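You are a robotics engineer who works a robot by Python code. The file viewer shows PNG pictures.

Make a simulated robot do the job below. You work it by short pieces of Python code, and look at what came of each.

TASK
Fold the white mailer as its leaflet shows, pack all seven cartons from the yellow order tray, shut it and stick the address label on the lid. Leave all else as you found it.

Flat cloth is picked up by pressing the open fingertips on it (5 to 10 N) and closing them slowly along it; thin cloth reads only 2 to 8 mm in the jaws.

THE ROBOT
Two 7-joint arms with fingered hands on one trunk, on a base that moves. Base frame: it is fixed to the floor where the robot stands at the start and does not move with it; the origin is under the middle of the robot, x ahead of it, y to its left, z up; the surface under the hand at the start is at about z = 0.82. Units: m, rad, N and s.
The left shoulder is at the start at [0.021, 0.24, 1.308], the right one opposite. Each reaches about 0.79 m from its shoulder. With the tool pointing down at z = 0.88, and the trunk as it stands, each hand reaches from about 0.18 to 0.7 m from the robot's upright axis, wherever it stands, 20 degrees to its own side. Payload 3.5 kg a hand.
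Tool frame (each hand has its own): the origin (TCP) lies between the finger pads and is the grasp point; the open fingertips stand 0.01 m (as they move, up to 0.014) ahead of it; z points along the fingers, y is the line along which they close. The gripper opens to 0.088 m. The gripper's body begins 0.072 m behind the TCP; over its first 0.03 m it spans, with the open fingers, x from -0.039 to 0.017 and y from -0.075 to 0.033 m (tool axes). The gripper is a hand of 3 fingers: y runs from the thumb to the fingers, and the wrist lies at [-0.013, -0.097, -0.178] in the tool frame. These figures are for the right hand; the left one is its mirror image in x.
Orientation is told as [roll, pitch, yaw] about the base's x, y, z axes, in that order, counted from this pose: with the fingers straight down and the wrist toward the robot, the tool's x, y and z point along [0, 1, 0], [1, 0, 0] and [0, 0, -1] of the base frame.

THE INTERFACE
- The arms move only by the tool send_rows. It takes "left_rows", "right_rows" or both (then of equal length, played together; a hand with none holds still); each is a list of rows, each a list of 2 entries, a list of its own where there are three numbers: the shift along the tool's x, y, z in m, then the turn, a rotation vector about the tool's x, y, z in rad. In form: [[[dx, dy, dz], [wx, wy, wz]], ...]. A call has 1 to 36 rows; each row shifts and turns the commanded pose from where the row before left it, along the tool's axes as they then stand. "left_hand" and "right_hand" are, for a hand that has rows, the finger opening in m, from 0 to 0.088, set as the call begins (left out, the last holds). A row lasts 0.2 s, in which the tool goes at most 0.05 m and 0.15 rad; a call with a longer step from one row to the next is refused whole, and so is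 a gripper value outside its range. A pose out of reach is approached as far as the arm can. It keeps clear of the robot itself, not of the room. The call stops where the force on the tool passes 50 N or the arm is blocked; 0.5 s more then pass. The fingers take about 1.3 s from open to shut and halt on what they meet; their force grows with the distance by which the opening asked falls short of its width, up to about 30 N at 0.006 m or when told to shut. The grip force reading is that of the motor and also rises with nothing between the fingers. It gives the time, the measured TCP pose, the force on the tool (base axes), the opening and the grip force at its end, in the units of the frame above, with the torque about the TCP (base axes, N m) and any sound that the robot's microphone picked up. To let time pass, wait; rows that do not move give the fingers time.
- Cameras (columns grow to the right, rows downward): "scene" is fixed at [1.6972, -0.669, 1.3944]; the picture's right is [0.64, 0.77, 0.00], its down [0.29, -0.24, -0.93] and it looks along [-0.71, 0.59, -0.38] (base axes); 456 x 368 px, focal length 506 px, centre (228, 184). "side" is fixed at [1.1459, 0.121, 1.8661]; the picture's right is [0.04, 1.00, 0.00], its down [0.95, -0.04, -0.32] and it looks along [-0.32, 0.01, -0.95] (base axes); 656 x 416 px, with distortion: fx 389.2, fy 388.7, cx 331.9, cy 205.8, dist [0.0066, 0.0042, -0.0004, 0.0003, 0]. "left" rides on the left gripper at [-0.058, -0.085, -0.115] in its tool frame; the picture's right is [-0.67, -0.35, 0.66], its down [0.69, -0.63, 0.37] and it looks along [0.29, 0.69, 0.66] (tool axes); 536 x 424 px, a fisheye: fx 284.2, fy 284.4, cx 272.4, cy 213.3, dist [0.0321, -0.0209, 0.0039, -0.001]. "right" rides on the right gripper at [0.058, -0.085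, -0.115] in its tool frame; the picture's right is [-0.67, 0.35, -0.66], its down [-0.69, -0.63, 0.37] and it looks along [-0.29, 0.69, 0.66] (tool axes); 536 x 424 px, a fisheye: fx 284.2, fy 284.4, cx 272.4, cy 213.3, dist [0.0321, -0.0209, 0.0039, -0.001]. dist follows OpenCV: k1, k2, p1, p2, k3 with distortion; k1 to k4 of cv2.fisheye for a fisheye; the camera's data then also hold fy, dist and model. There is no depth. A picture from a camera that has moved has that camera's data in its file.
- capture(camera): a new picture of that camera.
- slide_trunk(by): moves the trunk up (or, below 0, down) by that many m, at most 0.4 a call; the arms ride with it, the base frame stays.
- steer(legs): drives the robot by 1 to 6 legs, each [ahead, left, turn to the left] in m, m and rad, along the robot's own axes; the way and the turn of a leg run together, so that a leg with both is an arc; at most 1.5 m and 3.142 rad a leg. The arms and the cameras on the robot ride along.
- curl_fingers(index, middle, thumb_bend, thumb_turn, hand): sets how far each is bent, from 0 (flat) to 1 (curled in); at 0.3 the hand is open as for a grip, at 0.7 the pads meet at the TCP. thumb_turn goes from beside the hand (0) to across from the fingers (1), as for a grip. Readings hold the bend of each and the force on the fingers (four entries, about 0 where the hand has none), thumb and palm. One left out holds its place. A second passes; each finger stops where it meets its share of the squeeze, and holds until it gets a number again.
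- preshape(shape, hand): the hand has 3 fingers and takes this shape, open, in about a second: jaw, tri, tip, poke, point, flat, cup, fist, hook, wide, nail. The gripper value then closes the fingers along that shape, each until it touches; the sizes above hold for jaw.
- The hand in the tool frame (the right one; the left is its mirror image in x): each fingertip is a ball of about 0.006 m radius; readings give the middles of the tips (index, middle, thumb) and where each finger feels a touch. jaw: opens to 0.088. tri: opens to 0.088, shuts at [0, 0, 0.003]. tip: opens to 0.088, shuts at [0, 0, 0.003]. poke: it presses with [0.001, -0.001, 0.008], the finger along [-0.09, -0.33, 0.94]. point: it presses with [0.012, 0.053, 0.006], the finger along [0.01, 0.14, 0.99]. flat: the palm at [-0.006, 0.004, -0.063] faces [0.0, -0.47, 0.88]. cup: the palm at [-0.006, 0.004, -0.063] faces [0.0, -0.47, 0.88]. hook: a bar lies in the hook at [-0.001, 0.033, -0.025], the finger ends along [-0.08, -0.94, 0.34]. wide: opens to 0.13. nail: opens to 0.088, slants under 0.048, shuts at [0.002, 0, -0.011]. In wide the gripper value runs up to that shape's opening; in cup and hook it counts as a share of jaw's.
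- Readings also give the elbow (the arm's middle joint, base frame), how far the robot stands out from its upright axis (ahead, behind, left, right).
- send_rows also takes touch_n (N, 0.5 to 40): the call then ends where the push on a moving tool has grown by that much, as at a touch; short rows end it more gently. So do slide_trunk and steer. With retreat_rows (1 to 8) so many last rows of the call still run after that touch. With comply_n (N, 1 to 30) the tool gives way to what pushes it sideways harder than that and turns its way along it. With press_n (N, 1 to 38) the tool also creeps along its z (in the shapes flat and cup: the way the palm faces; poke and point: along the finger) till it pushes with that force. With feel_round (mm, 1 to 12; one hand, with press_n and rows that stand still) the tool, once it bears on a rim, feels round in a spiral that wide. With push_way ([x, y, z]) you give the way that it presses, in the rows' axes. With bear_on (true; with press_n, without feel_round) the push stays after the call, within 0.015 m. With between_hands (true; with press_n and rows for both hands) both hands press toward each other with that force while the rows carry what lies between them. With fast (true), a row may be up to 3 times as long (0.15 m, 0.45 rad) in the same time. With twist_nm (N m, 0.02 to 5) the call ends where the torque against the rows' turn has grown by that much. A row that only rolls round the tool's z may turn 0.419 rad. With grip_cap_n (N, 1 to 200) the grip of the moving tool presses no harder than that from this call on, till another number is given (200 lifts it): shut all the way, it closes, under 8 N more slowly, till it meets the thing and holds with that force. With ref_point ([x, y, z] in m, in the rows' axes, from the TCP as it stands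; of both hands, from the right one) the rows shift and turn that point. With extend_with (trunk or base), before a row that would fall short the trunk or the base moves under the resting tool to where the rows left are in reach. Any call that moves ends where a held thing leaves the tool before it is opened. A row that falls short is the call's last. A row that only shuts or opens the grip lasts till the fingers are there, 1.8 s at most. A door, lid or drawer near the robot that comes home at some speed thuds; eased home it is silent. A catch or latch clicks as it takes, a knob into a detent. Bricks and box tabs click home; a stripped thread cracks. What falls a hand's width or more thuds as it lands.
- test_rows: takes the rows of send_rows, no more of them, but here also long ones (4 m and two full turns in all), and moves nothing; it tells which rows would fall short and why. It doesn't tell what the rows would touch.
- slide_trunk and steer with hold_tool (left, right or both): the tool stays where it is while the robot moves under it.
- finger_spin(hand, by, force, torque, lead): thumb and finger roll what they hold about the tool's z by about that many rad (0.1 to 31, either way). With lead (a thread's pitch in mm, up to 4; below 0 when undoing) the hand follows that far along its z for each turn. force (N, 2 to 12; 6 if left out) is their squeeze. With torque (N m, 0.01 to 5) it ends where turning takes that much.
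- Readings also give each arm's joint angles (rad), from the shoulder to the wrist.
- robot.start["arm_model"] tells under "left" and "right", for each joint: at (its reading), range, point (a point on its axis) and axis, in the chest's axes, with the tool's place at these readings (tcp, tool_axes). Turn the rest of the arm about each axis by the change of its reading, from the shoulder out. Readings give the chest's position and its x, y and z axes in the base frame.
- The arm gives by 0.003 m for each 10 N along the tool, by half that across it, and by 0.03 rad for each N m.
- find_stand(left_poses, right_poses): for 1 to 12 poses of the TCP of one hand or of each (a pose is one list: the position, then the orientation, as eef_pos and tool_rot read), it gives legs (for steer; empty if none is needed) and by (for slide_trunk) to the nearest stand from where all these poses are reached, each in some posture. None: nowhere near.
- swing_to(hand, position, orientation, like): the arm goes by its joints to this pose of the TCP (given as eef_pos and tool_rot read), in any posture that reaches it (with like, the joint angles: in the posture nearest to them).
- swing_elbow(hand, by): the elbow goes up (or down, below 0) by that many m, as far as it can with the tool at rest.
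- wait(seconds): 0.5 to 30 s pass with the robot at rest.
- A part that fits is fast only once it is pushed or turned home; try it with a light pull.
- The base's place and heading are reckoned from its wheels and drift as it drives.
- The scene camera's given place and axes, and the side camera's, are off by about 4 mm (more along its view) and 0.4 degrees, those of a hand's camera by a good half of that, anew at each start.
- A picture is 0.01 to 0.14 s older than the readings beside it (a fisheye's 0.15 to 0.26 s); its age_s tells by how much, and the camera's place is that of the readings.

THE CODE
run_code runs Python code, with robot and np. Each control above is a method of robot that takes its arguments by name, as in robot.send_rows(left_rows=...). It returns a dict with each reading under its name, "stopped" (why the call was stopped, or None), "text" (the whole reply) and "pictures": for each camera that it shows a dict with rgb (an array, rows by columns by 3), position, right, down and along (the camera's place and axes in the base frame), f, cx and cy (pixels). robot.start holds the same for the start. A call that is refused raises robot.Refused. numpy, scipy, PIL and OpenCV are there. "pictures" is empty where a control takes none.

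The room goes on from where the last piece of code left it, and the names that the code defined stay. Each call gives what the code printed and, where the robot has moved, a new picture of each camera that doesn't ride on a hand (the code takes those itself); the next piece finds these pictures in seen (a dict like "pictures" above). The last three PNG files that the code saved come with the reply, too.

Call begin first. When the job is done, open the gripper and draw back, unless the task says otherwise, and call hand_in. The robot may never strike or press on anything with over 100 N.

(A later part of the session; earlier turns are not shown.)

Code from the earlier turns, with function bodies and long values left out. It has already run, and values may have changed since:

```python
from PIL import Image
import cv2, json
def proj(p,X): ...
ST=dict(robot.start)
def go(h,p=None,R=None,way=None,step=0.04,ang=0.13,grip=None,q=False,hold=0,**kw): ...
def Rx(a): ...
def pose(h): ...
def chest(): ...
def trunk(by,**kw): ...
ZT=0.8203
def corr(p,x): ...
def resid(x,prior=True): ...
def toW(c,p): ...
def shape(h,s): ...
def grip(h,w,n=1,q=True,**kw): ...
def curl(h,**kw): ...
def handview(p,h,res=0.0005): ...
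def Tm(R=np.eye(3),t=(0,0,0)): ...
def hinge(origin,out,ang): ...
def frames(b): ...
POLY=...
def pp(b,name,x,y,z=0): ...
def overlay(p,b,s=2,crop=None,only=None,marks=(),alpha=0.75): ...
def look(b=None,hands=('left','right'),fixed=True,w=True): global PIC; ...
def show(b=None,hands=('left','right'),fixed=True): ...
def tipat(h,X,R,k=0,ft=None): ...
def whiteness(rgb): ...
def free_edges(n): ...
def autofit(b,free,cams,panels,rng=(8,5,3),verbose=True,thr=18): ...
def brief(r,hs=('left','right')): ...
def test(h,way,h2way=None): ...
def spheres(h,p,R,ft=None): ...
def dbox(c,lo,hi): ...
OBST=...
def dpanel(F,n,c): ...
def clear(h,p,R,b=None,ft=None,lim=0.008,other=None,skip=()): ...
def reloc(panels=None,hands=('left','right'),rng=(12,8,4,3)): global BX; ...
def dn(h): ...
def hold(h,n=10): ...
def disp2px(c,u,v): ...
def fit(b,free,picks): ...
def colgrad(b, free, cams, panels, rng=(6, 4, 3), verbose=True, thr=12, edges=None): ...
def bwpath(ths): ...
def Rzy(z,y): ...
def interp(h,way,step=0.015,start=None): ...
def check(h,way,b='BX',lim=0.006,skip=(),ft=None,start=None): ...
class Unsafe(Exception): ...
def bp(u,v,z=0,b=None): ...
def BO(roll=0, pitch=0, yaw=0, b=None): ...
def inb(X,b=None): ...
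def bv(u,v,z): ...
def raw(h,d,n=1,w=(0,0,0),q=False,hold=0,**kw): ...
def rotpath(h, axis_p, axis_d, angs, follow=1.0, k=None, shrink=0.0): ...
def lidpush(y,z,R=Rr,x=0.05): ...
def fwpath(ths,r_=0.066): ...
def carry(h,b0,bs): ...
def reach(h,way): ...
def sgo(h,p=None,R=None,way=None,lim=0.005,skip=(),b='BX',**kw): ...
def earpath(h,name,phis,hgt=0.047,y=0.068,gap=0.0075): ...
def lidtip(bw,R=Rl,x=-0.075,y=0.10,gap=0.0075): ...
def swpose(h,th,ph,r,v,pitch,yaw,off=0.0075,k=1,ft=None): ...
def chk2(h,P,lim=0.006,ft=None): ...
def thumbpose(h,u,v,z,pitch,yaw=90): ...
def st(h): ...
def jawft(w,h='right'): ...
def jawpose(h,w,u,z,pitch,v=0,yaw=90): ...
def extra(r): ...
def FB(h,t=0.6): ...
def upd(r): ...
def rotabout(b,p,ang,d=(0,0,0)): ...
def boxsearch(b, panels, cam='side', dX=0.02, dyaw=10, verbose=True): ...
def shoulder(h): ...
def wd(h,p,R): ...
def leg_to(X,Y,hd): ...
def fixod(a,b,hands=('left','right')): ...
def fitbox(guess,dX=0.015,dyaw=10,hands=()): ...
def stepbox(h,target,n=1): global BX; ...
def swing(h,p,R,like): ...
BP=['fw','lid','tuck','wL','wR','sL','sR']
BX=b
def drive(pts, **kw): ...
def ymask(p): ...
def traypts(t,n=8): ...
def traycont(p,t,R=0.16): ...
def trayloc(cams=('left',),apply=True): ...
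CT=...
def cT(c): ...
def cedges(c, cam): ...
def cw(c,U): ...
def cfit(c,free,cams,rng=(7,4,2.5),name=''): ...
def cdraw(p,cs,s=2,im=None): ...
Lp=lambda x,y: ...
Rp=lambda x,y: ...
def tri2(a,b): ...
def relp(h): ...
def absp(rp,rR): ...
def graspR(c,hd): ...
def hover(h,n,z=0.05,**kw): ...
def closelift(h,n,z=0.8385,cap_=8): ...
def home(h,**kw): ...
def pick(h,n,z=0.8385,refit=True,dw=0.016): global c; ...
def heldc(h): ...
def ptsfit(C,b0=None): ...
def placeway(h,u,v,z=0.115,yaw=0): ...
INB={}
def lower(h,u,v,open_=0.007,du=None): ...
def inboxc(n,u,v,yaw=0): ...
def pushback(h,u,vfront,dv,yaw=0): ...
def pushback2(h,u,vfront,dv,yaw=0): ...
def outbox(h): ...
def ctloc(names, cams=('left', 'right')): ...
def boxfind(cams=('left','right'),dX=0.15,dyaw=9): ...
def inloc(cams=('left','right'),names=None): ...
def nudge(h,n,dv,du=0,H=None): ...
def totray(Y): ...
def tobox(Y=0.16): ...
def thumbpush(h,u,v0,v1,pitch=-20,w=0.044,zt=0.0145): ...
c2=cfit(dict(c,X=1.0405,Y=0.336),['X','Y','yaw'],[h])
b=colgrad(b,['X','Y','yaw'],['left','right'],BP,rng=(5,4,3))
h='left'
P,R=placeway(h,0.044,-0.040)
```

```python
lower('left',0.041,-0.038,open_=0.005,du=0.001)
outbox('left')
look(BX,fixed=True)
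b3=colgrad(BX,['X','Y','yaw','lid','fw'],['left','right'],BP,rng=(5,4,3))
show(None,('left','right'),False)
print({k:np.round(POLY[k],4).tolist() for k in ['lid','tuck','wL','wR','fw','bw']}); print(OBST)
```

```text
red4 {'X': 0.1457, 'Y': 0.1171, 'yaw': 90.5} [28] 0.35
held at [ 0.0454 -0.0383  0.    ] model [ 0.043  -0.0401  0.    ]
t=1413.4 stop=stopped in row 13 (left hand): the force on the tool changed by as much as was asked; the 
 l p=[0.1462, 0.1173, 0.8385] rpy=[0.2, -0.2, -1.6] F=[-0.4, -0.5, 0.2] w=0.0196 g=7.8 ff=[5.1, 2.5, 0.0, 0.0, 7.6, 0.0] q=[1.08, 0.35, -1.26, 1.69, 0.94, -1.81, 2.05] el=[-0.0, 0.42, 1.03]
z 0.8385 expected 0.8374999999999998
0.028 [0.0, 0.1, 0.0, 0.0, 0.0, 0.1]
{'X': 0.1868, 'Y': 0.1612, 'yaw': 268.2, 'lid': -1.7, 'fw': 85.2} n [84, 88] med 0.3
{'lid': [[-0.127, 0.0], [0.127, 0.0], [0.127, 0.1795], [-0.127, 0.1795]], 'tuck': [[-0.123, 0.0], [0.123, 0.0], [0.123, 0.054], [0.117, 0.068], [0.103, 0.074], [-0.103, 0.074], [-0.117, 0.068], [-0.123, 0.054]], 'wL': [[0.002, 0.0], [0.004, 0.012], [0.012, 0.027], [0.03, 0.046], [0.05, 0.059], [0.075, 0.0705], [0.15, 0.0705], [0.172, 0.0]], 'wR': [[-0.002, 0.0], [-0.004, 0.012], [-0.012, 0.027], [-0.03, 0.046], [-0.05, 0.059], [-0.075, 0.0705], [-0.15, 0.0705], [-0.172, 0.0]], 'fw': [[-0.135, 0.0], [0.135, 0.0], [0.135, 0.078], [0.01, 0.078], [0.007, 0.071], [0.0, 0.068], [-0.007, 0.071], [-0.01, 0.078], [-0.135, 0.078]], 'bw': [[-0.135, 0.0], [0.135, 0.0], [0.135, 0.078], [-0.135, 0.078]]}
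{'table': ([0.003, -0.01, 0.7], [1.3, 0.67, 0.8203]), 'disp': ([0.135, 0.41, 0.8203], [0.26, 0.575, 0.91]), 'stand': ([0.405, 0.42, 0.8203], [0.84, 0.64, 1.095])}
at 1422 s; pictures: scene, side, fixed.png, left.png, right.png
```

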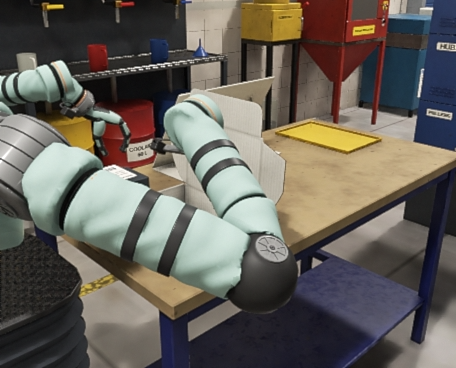

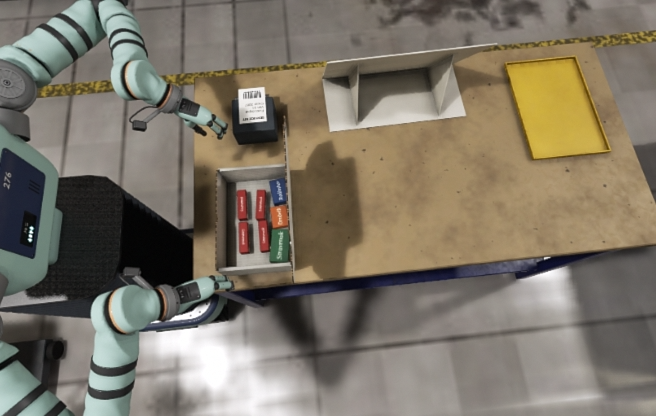

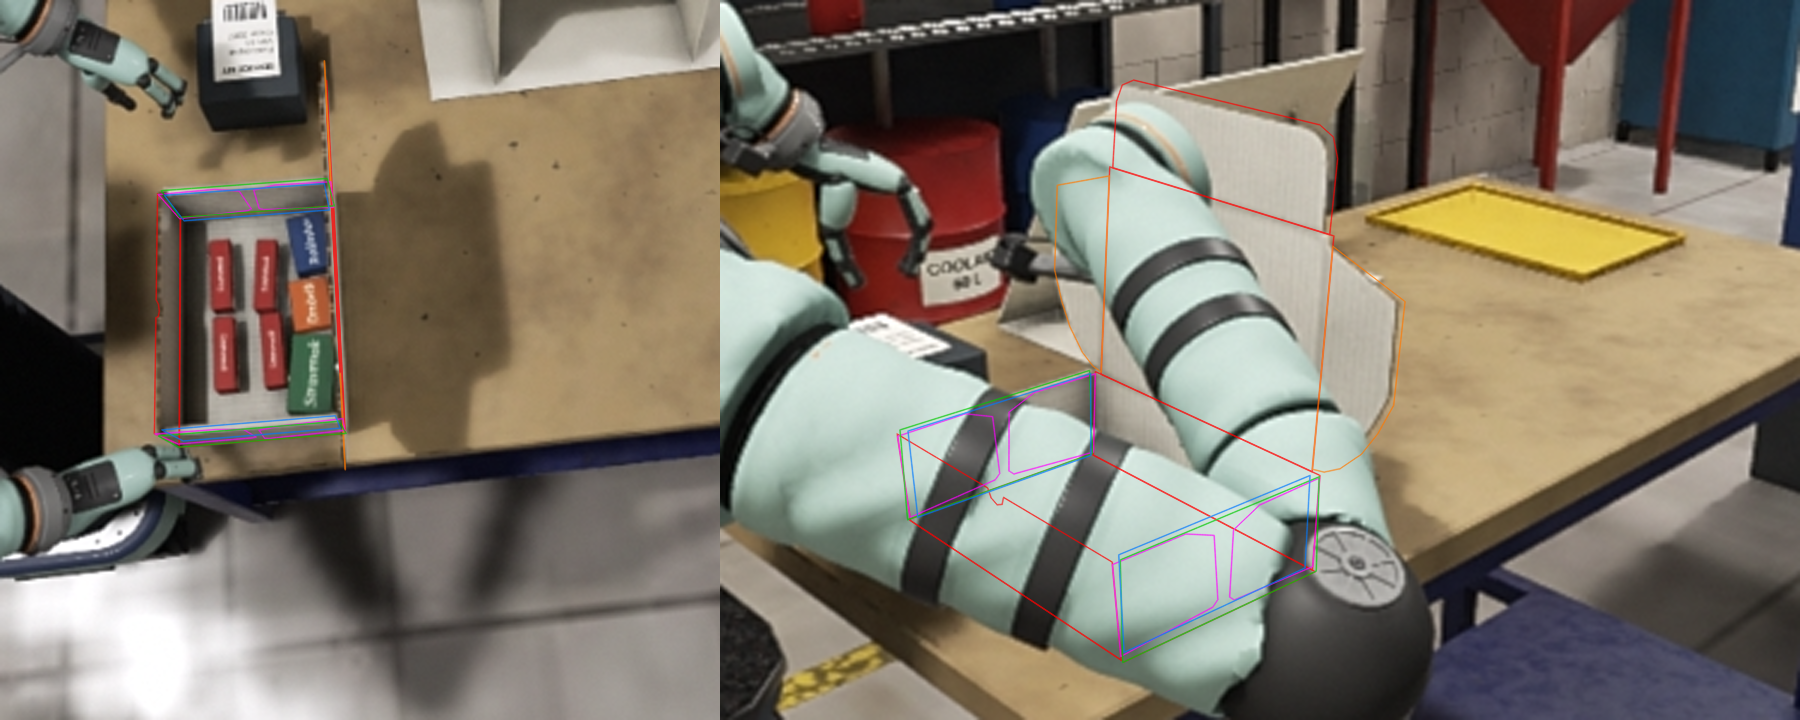

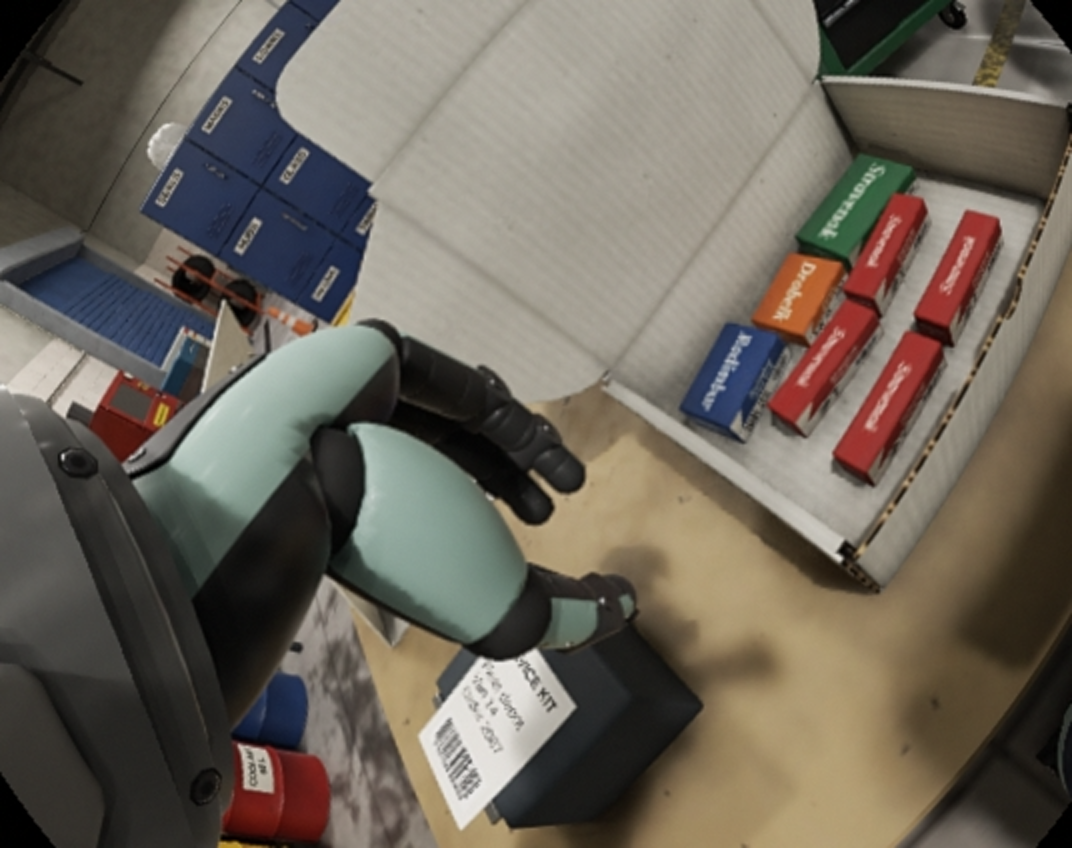

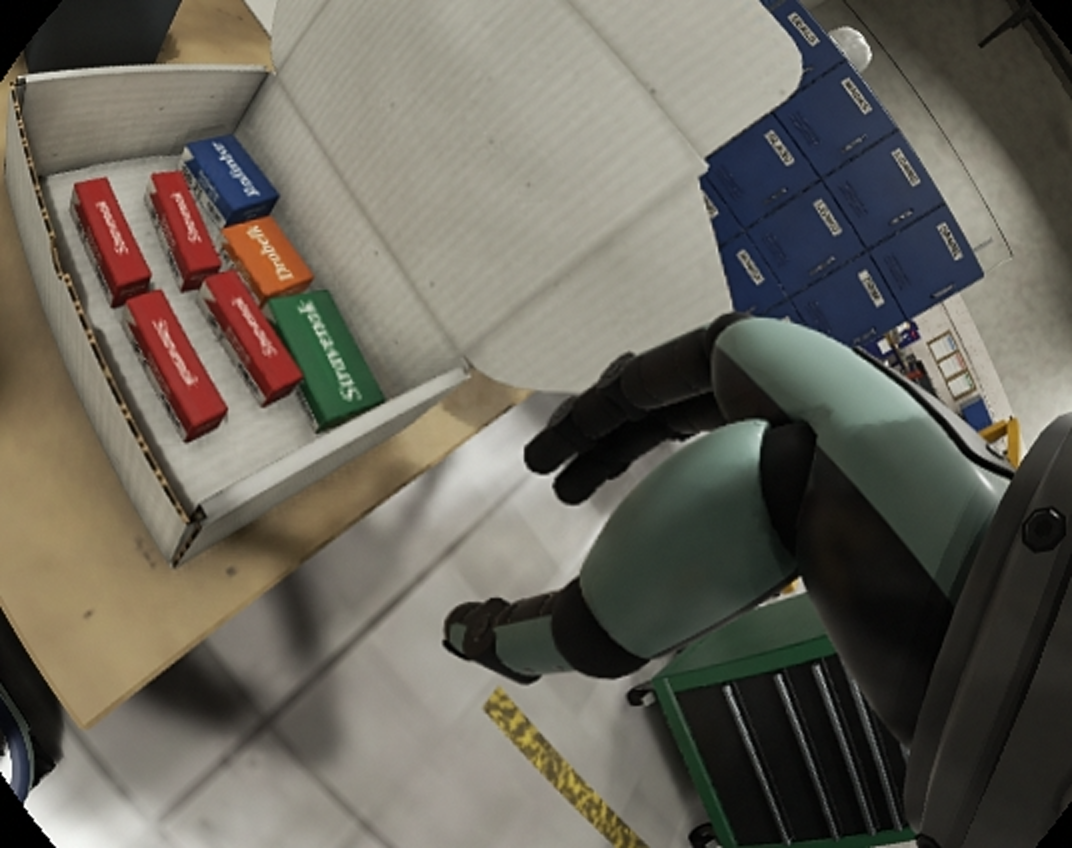

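```python
BX.update(X=0.1863,Y=0.1612,yaw=268.2,lid=-1.7,fw=85.5)
def tuckpose(th,al,lag,u=0.0,r=0.060,h='right',yaw=0):
    b=dict(BX,lid=al+(90-BX['bw']),tuck=th); F=frames(b)['tuck']
    P=(F@np.array([u,r,0,1]))[:3]
    R=BO(0,-(al+th)+lag,0)
    return P-R@np.array([-0.001,-0.0005,0.003]),R,b
al0=BX['lid']-(90-BX['bw'])
for th,al,lag in [(0,al0,-12),(10,4,-15),(35,2,-5),(60,0,5),(97,0,18)]:
    p,R,b=tuckpose(th,al,lag); print(th,inb(p),np.round(wd('right',p,R),3),clear('right',p,R,b,jawft(0.002,'right'),0.006,spheres('left',*pose('left')),()))
print(chest()[0],shoulder('right'))
```

```text
0 [-0.001   0.1188  0.3209] 0.568 {'idxT/tuck': 0, 'midT/tuck': 0, 'thmT/tuck': -1}
10 [-0.001   0.0687  0.3195] 0.469 {'idxT/tuck': 0, 'midT/tuck': 0, 'thmT/tuck': -1}
35 [-0.001   0.0528  0.3092] 0.435 {'idxT/tuck': 0, 'midT/tuck': 0, 'thmT/tuck': 0}
60 [-0.001   0.0427  0.291 ] 0.422 {'idxT/tuck': 0, 'midT/tuck': 0, 'thmT/tuck': -1}
97 [-0.001   0.0344  0.2526] 0.453 {'idxT/tuck': 0, 'midT/tuck': 0, 'thm/tuck': 5, 'thmT/tuck': -1}
[-0.31294429  0.149913    1.1852    ] [-0.3131582  -0.09009589  1.185224  ]
at 1422 s; pictures: none, as the robot has not moved
```

```python
trunk(0.10)
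drive([(-0.315,0.21,0)])
look(BX,fixed=False)
b=colgrad(BX,['X','Y','yaw'],['left','right'],BP,rng=(7,5,4,3)); fixod(BX,b)
h='right'; p,R,b=tuckpose(0,al0,-12)
up=np.array([0,0,0.05]); pm=np.array([0.17,0.12,1.21])
way=[(pm,R),(p+up,R)]
print(check(h,way),reach(h,way+[(p,R)]+[tuckpose(*a)[:2] for a in [(10,4,-15),(35,2,-5),(60,0,5),(97,0,18)]]))
sgo(h,way=way,grip=0.035,step=0.03,ang=0.1)
look(BX,fixed=True)
```

```text
t=1423.5 stop=None
 l p=[0.115, 0.3424, 1.1178] rpy=[0.2, -4.6, -15.1] F=[0.4, -0.2, 0.1] w=0.0280 g=0.1 ff=[0.1, 0.0, 0.1, 0.0, 0.0, 0.0] q=[0.91, 1.24, -0.82, 2.3, 1.33, -1.49, 1.45] el=[-0.12, 0.64, 1.26]
 r p=[0.1147, -0.0378, 1.1177] rpy=[0.3, -5.2, 15.1] F=[-0.1, 0.3, 0.0] w=0.0447 g=0.1 ff=[0.1, 0.0, 0.0, 0.1, 0.0, 0.0] q=[0.87, 1.19, -0.76, 2.3, 1.32, -1.54, 1.45] el=[-0.12, -0.33, 1.25]
chest [-0.337  0.15   1.29 ] [ 1.    -0.001 -0.026] [-0.363, 0.091] [0.488, 0.252, 0.555, 0.552] elbows [-0.11834598  0.63871521  1.2637    ] [-0.11717969 -0.33141586  1.246     ]
t=1425 base [-0.318  0.207] 0.0 None []
{'X': 0.1844, 'Y': 0.1595, 'yaw': 268.3} n [84, 135] med 0.72
base [-0.3164  0.2091 -0.0016]
{} None
t=1428.1 stop=None
 r p=[0.3054, 0.1593, 1.1919] rpy=[0.1, -6.7, -2.0] F=[0.5, 1.2, -0.2] w=0.0353 g=0.0 ff=[0.0, 0.0, 0.0, 0.0, 0.0, 0.0] q=[1.44, 0.53, -0.96, 1.33, 1.3, -1.72, 1.56] el=[0.02, -0.08, 1.29]
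at 1429 s; pictures: scene, side, fixed.png, left.png, right.png
```

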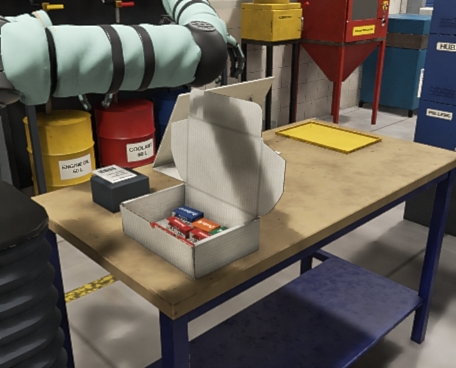

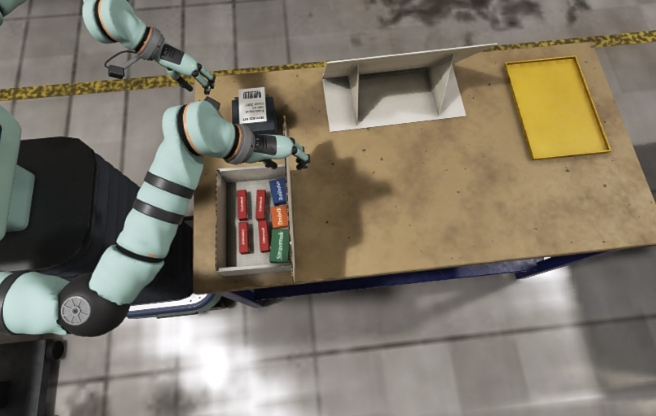

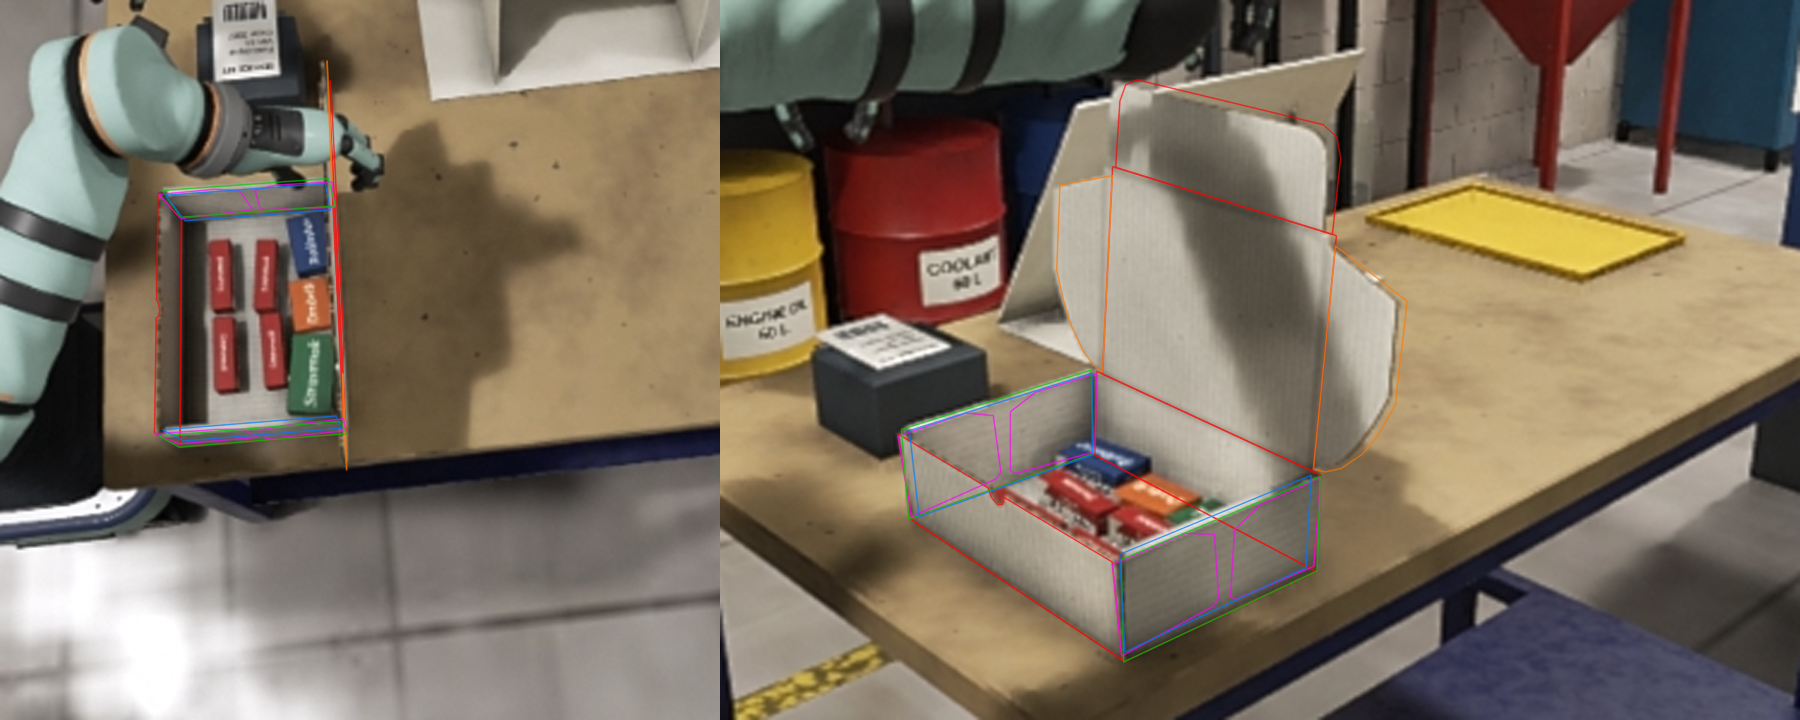

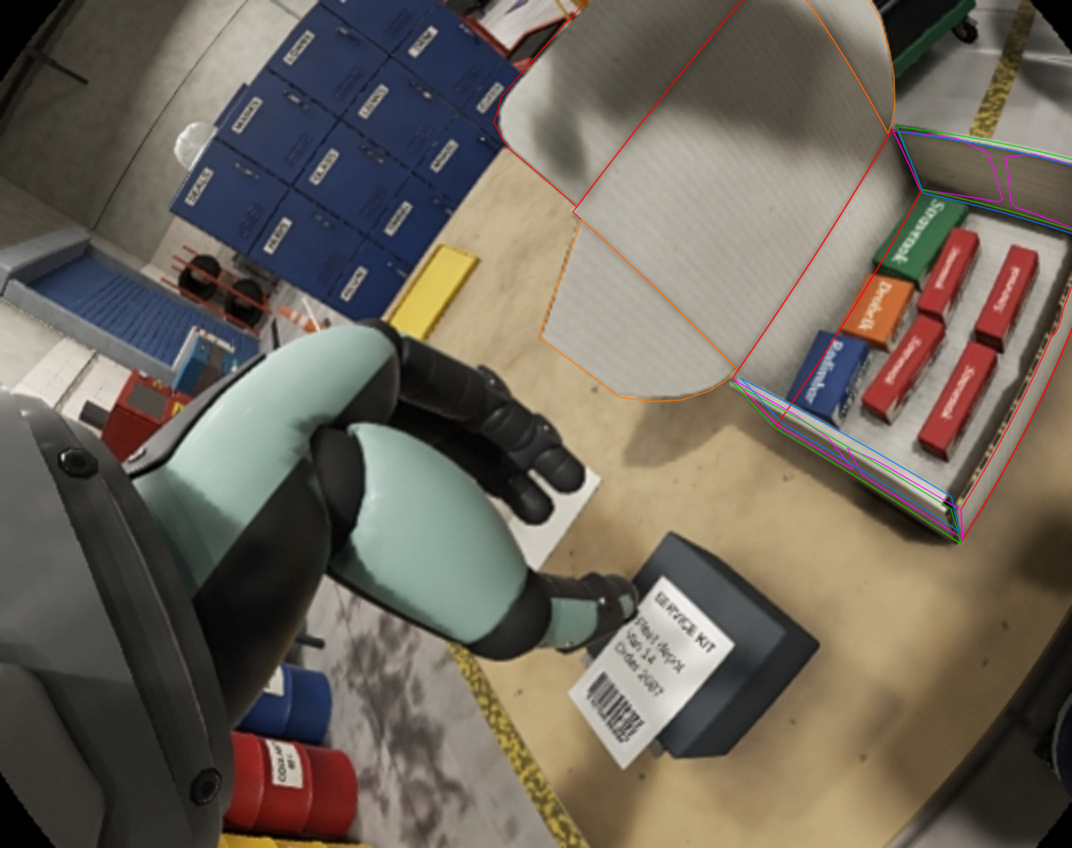

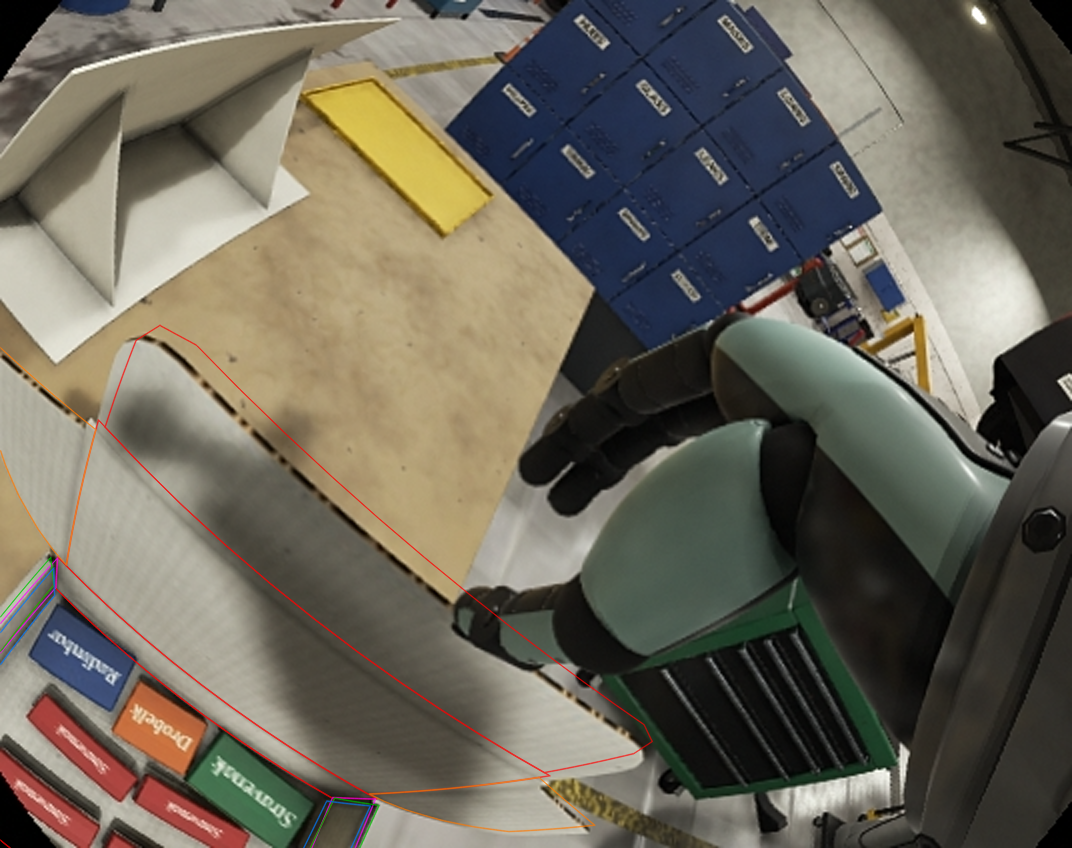

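```python
b=colgrad(dict(BX,lid=-0.3,tuck=1),['lid','tuck'],['left','right'],['tuck','wL','wR'],rng=(7,5,4,3))
BX.update(lid=b['lid'],tuck=b['tuck']); al0=BX['lid']-(90-BX['bw']); th0=BX['tuck']
p,R,b=tuckpose(th0,al0,-12); print(inb(p))
go(h,p+[0,0,0.03],R,q=True)
r=go(h,p,R,step=0.005,touch_n=2.5)
if r['stopped']: raise Unsafe('touch')
f0=FB(h,1.0)
grip(h,0.0,n=5,grip_cap_n=22); print(f0,FB(h,1.0),ST[h+'_gripper_width'],ST[h+'_finger forces'],ST[h+'_fingertips'])
look(BX,fixed=False)
```

```text
{'lid': 0.0, 'tuck': -0.1} n [78, 107] med 0.76
[-0.001   0.1116  0.3214]
t=1430.7 stop=None
 r p=[0.2994, 0.1595, 1.1419] rpy=[-0.2, -8.5, -1.7] F=[-0.5, -0.5, -0.6] w=0.0353 g=0.1 ff=[0.0, 0.0, 0.0, 0.0, 0.1, 0.1] q=[1.35, 0.53, -1.01, 1.41, 1.16, -1.66, 1.61] el=[0.02, -0.09, 1.26]
[-0.   0.3 -0. ] [ 0.7 -0.2 -0. ] 0.0001 [10.8, 9.7, 0.0, 0.1, 20.3, 0.0] [[0.0039, 0.0047, 0.0018], [-0.0091, 0.0029, 0.0032], [-0.0001, -0.006, 0.0019]]
at 1436 s; pictures: scene, side, left.png, right.png
```

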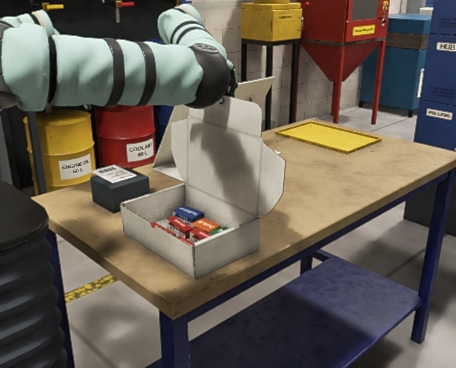

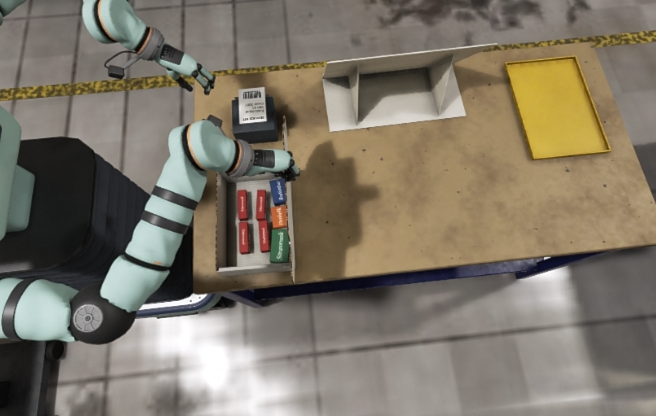

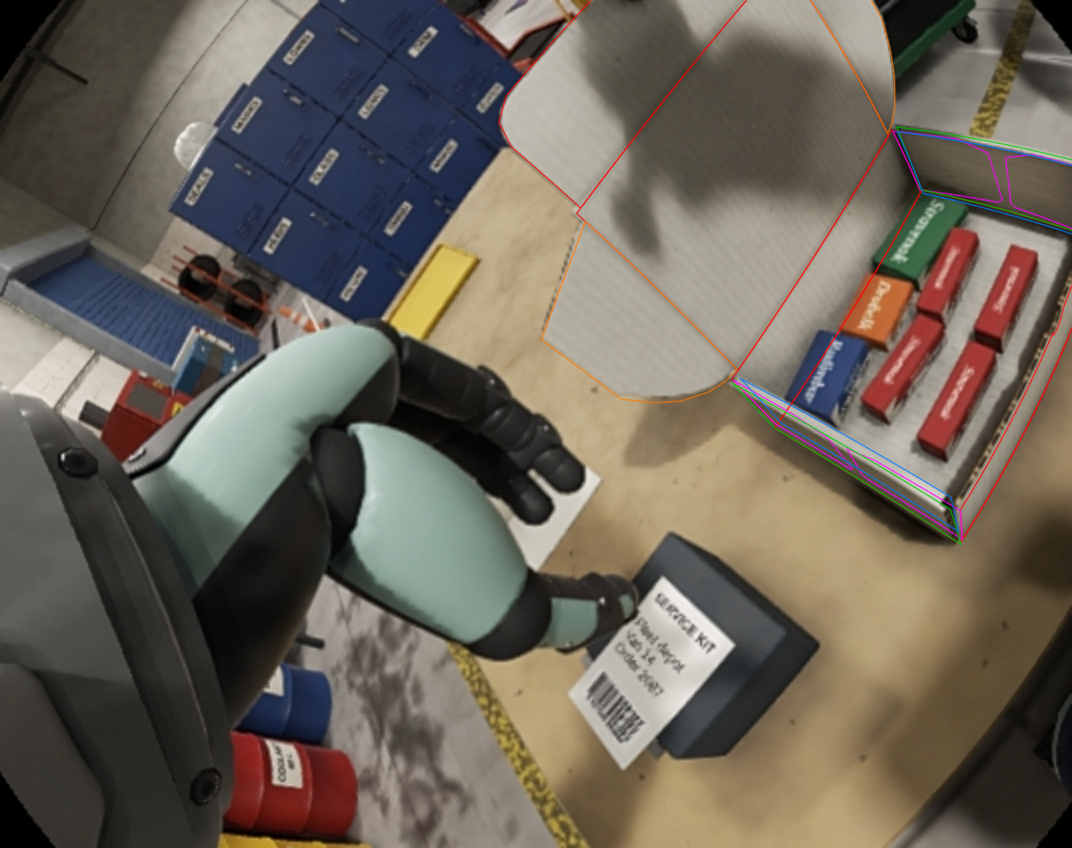

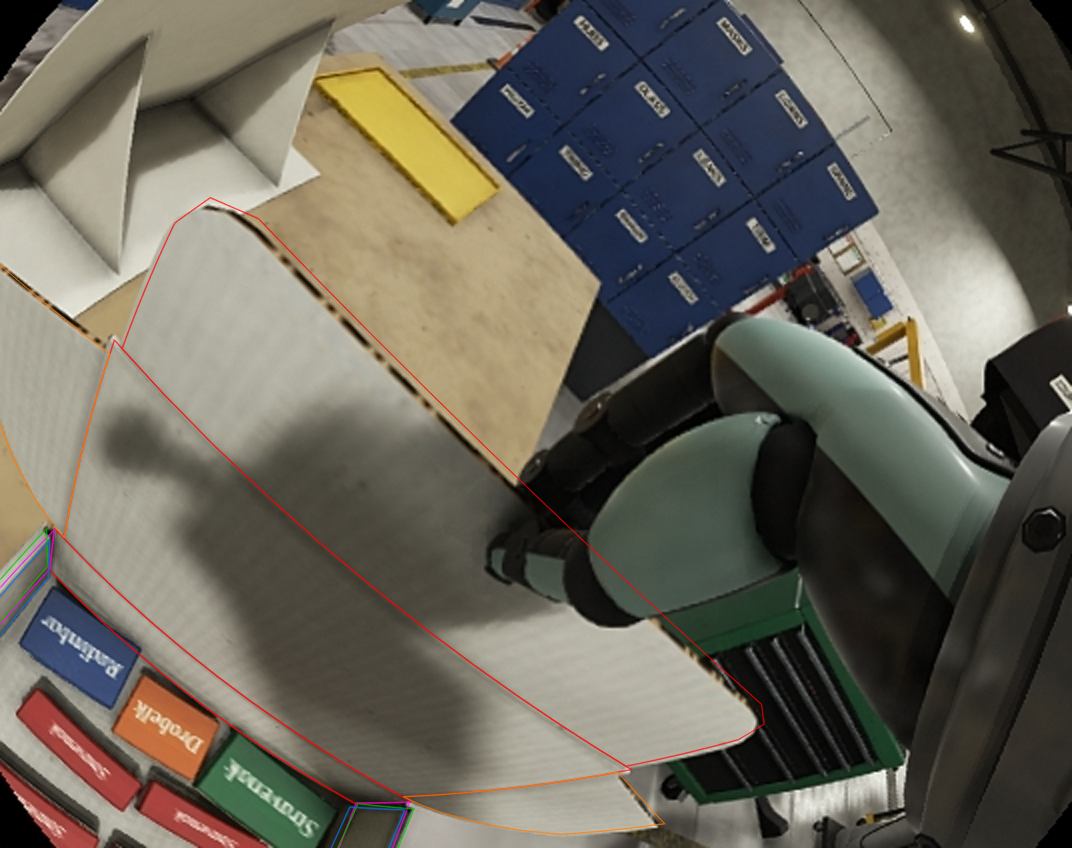

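```python
def tuckgo(L,h='right',tn=14):
    for th,al,lag in L:
        p,R,b=tuckpose(th,al,lag)
        r=go(h,p,R,step=0.006,ang=0.04,q=True,touch_n=tn)
        print(th,al,lag,'F',FB(h,0.6),ST[h+'_finger forces'][:5],r['stopped'])
        if r['stopped']: break
    return b
b=tuckgo([(6,16,-20),(14,14,-18),(24,10,-14),(35,6,-8)])
look(b,fixed=True)
b2=colgrad(b,['lid','tuck'],['left','right'],['tuck','wL','wR'],rng=(8,6,4,3))
```

```text
6 16 -20 F [ 0.9  1.4 -0.1] [11.2, 11.2, 0.1, 0.1, 21.7] None
14 14 -18 F [-1.  -0.2  2.7] [11.9, 12.4, 0.0, 0.0, 23.3] None
24 10 -14 F [-1.6 -2.1  8.4] [12.8, 13.6, 0.1, 0.0, 25.3] None
35 6 -8 F [-3.6 -3.4 15.7] [16.2, 11.0, 0.1, 0.1, 24.4] None
{'lid': 14.3, 'tuck': 22.7} n [49, 30] med 1.0
at 1446 s; pictures: scene, side, fixed.png, left.png, right.png
```

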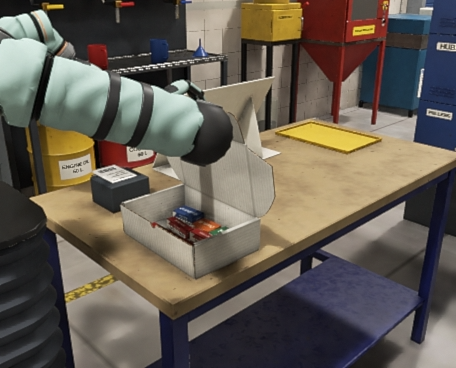

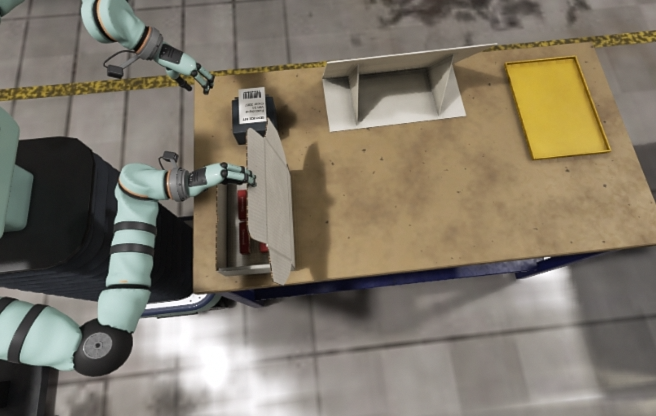

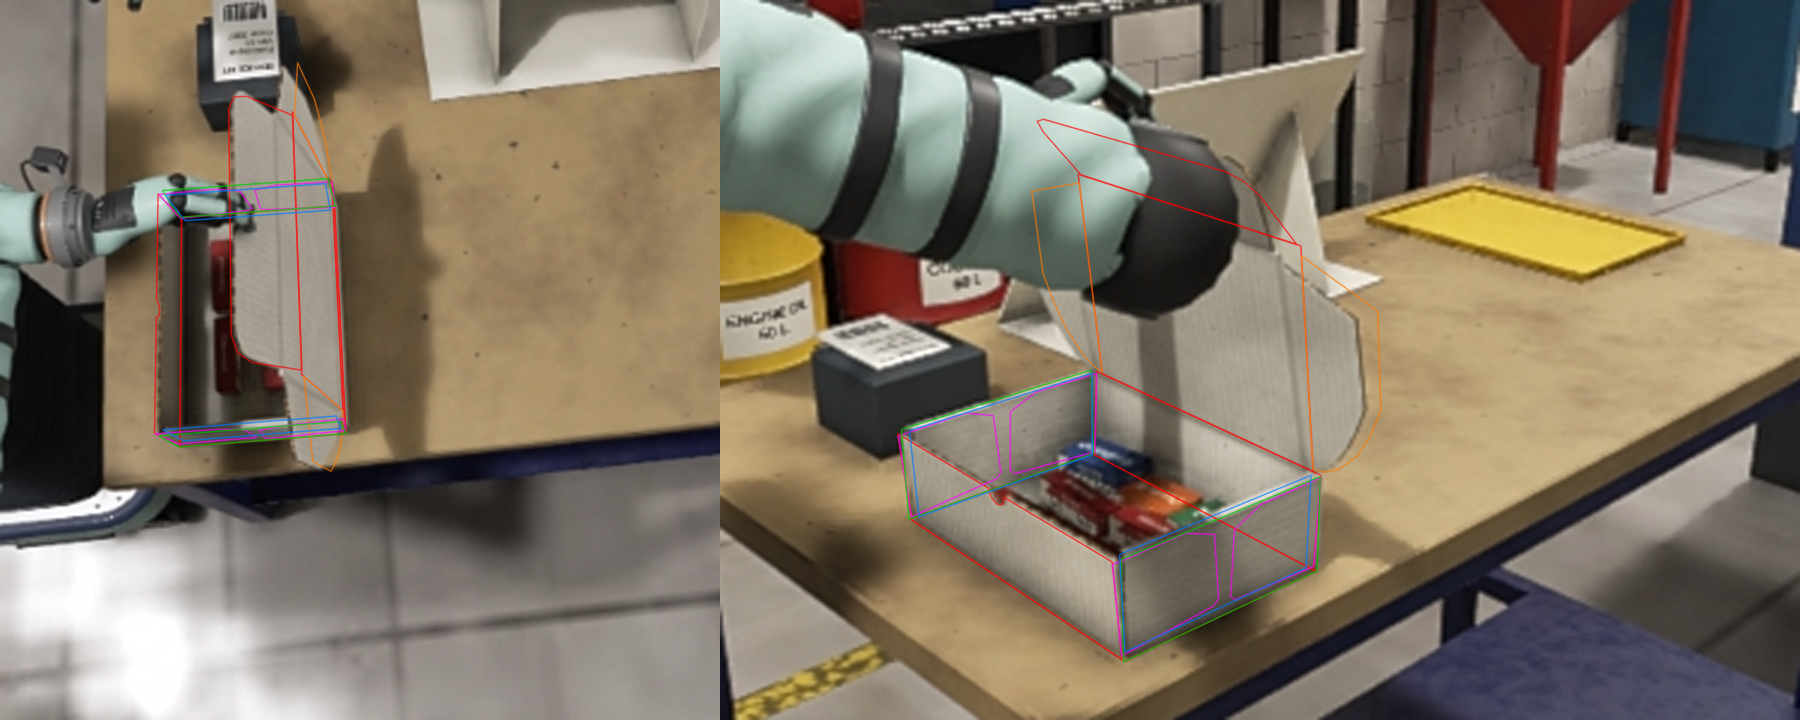

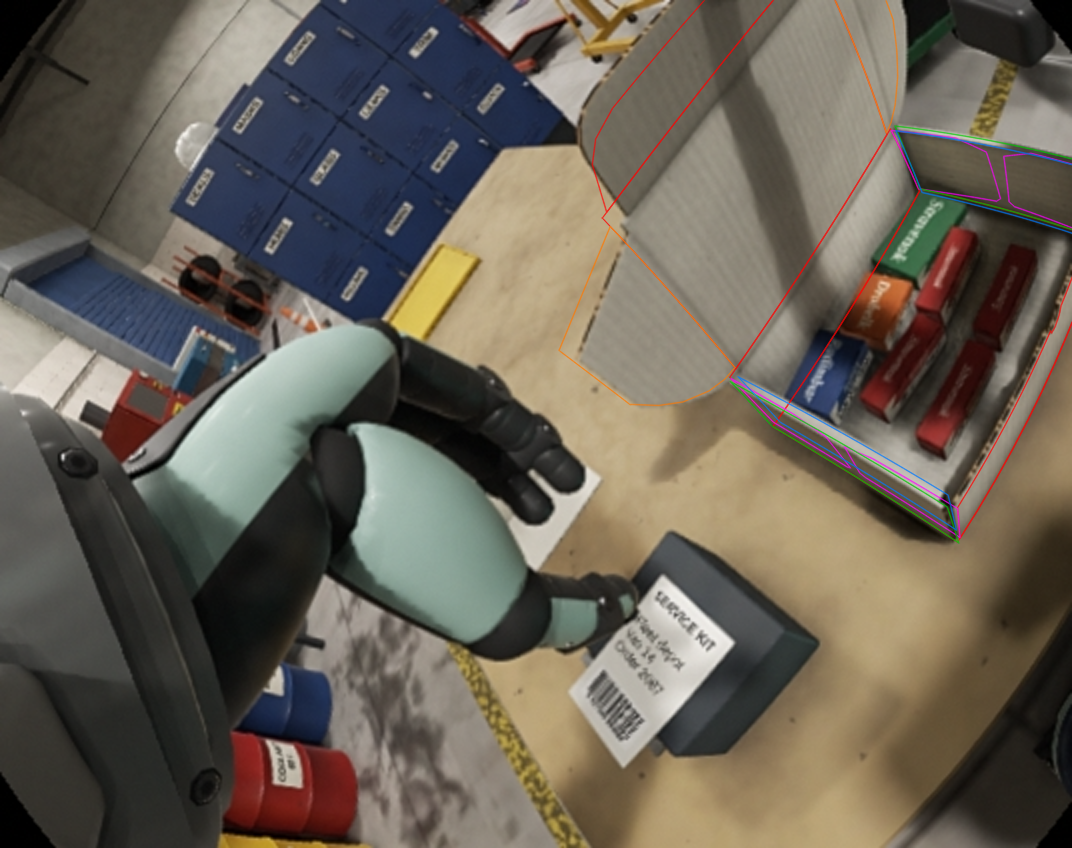

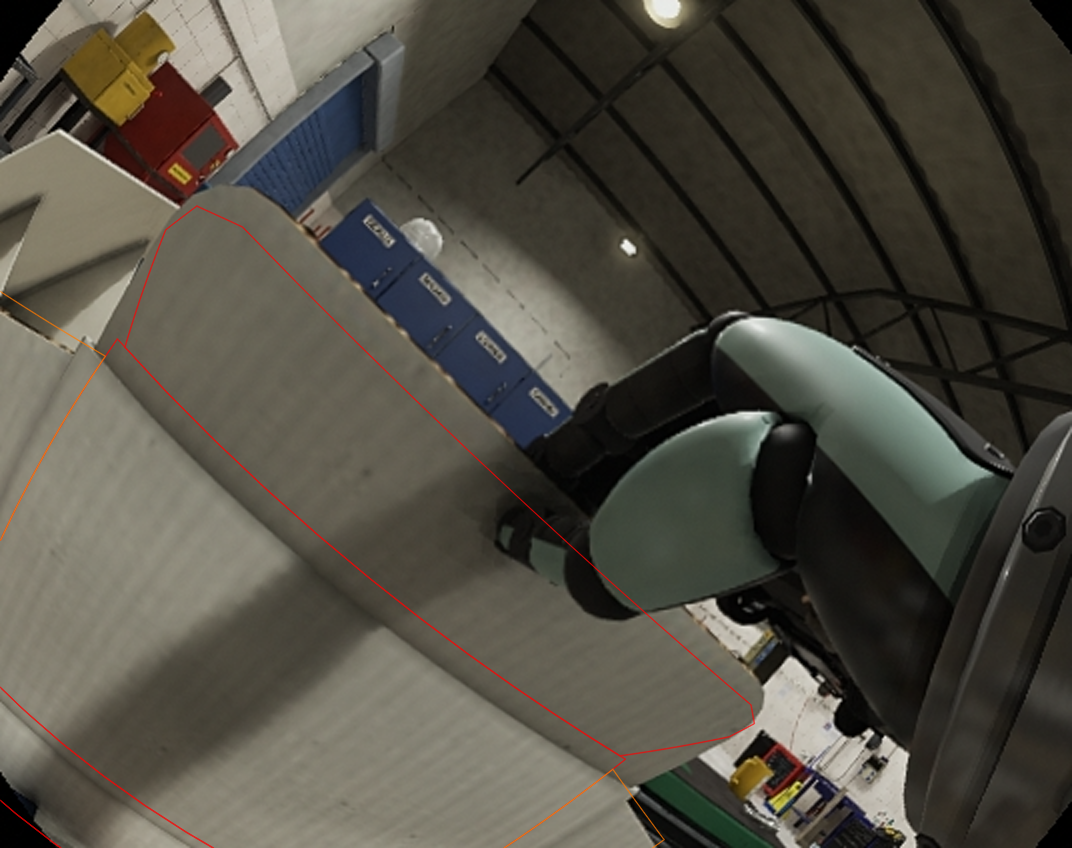

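```python
def angsearch(b,keys,rngs,cams,panels):
    import itertools
    G={}
    for c in cams:
        I=cv2.GaussianBlur(PIC[c]['rgb'].astype(np.float32),(0,0),1.2)
        G[c]=(np.stack([cv2.Sobel(I[...,k],cv2.CV_32F,1,0) for k in range(3)],-1),np.stack([cv2.Sobel(I[...,k],cv2.CV_32F,0,1) for k in range(3)],-1))
    E={n:[] for n in panels}
    for n in panels:
        for a,e in free_edges(n):
            L=np.linalg.norm(e-a); t=(e-a)/L; m=max(1,int(L/0.008))
            for f in (np.arange(m)+0.5)/m: E[n].append((np.r_[a+f*(e-a),0,1],np.r_[a+f*(e-a)+t*1e-3,0,1]))
    A={n:np.array([e[0] for e in E[n]]).T for n in panels}; B={n:np.array([e[1] for e in E[n]]).T for n in panels}
    out=[]
    for vals in itertools.product(*rngs):
        bb=dict(b,**dict(zip(keys,map(float,vals)))); F=frames(bb)
        X=np.vstack([(F[n]@A[n])[:3].T for n in panels]); X2=np.vstack([(F[n]@B[n])[:3].T for n in panels]); tot=0
        for c in cams:
            q=proj(PIC[c],X); t=proj(PIC[c],X2)-q; t/=np.linalg.norm(t,axis=1)[:,None]+1e-9; H,W=PIC[c]['rgb'].shape[:2]
            qi=np.round(np.nan_to_num(q,nan=-1)).astype(int); ok=(qi[:,0]>=0)&(qi[:,0]<W)&(qi[:,1]>=0)&(qi[:,1]<H); qi[~ok]=0
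            gx,gy=G[c]; a=np.linalg.norm(gx[qi[:,1],qi[:,0]]*t[:,1:2]-gy[qi[:,1],qi[:,0]]*t[:,0:1],axis=1); e=np.linalg.norm(gx[qi[:,1],qi[:,0]]*t[:,0:1]+gy[qi[:,1],qi[:,0]]*t[:,1:2],axis=1)
            tot+=(np.clip(a-2*e,0,200)*ok).mean()
        out.append((tot,bb))
    out.sort(key=lambda o:-o[0]); print([(round(o[0],1),[o[1][k] for k in keys]) for o in out[:3]]); return out[0][1]
b2=angsearch(b,['lid','tuck'],[np.arange(8,24,1),np.arange(0,40,2)],['left','right','side'],['tuck','wL','wR'])
b2=colgrad(b2,['lid','tuck','bw'],['left','right','side'],['tuck','wL','wR'],rng=(4,3))
show(b2); print(ST['right_fingertips']); p,R=pose('right'); F=frames(b2)['tuck']; print((np.linalg.inv(F)@np.r_[p+R@np.array(ST['right_fingertips'][2]),1])[:3])
```

```text
[(np.float64(196.7), [15.0, 12.0]), (np.float64(193.2), [15.0, 10.0]), (np.float64(188.2), [15.0, 8.0])]
{'lid': 11.4, 'tuck': 11.2, 'bw': 88.9} n [76, 49, 131] med 0.76
[[0.0058, 0.0079, 0.0044], [-0.009, 0.0083, 0.0065], [0.0023, -0.0001, 0.0002]]
[-0.00173291  0.05704509  0.00499437]
at 1446 s; pictures: fixed.png, left.png, right.png
```

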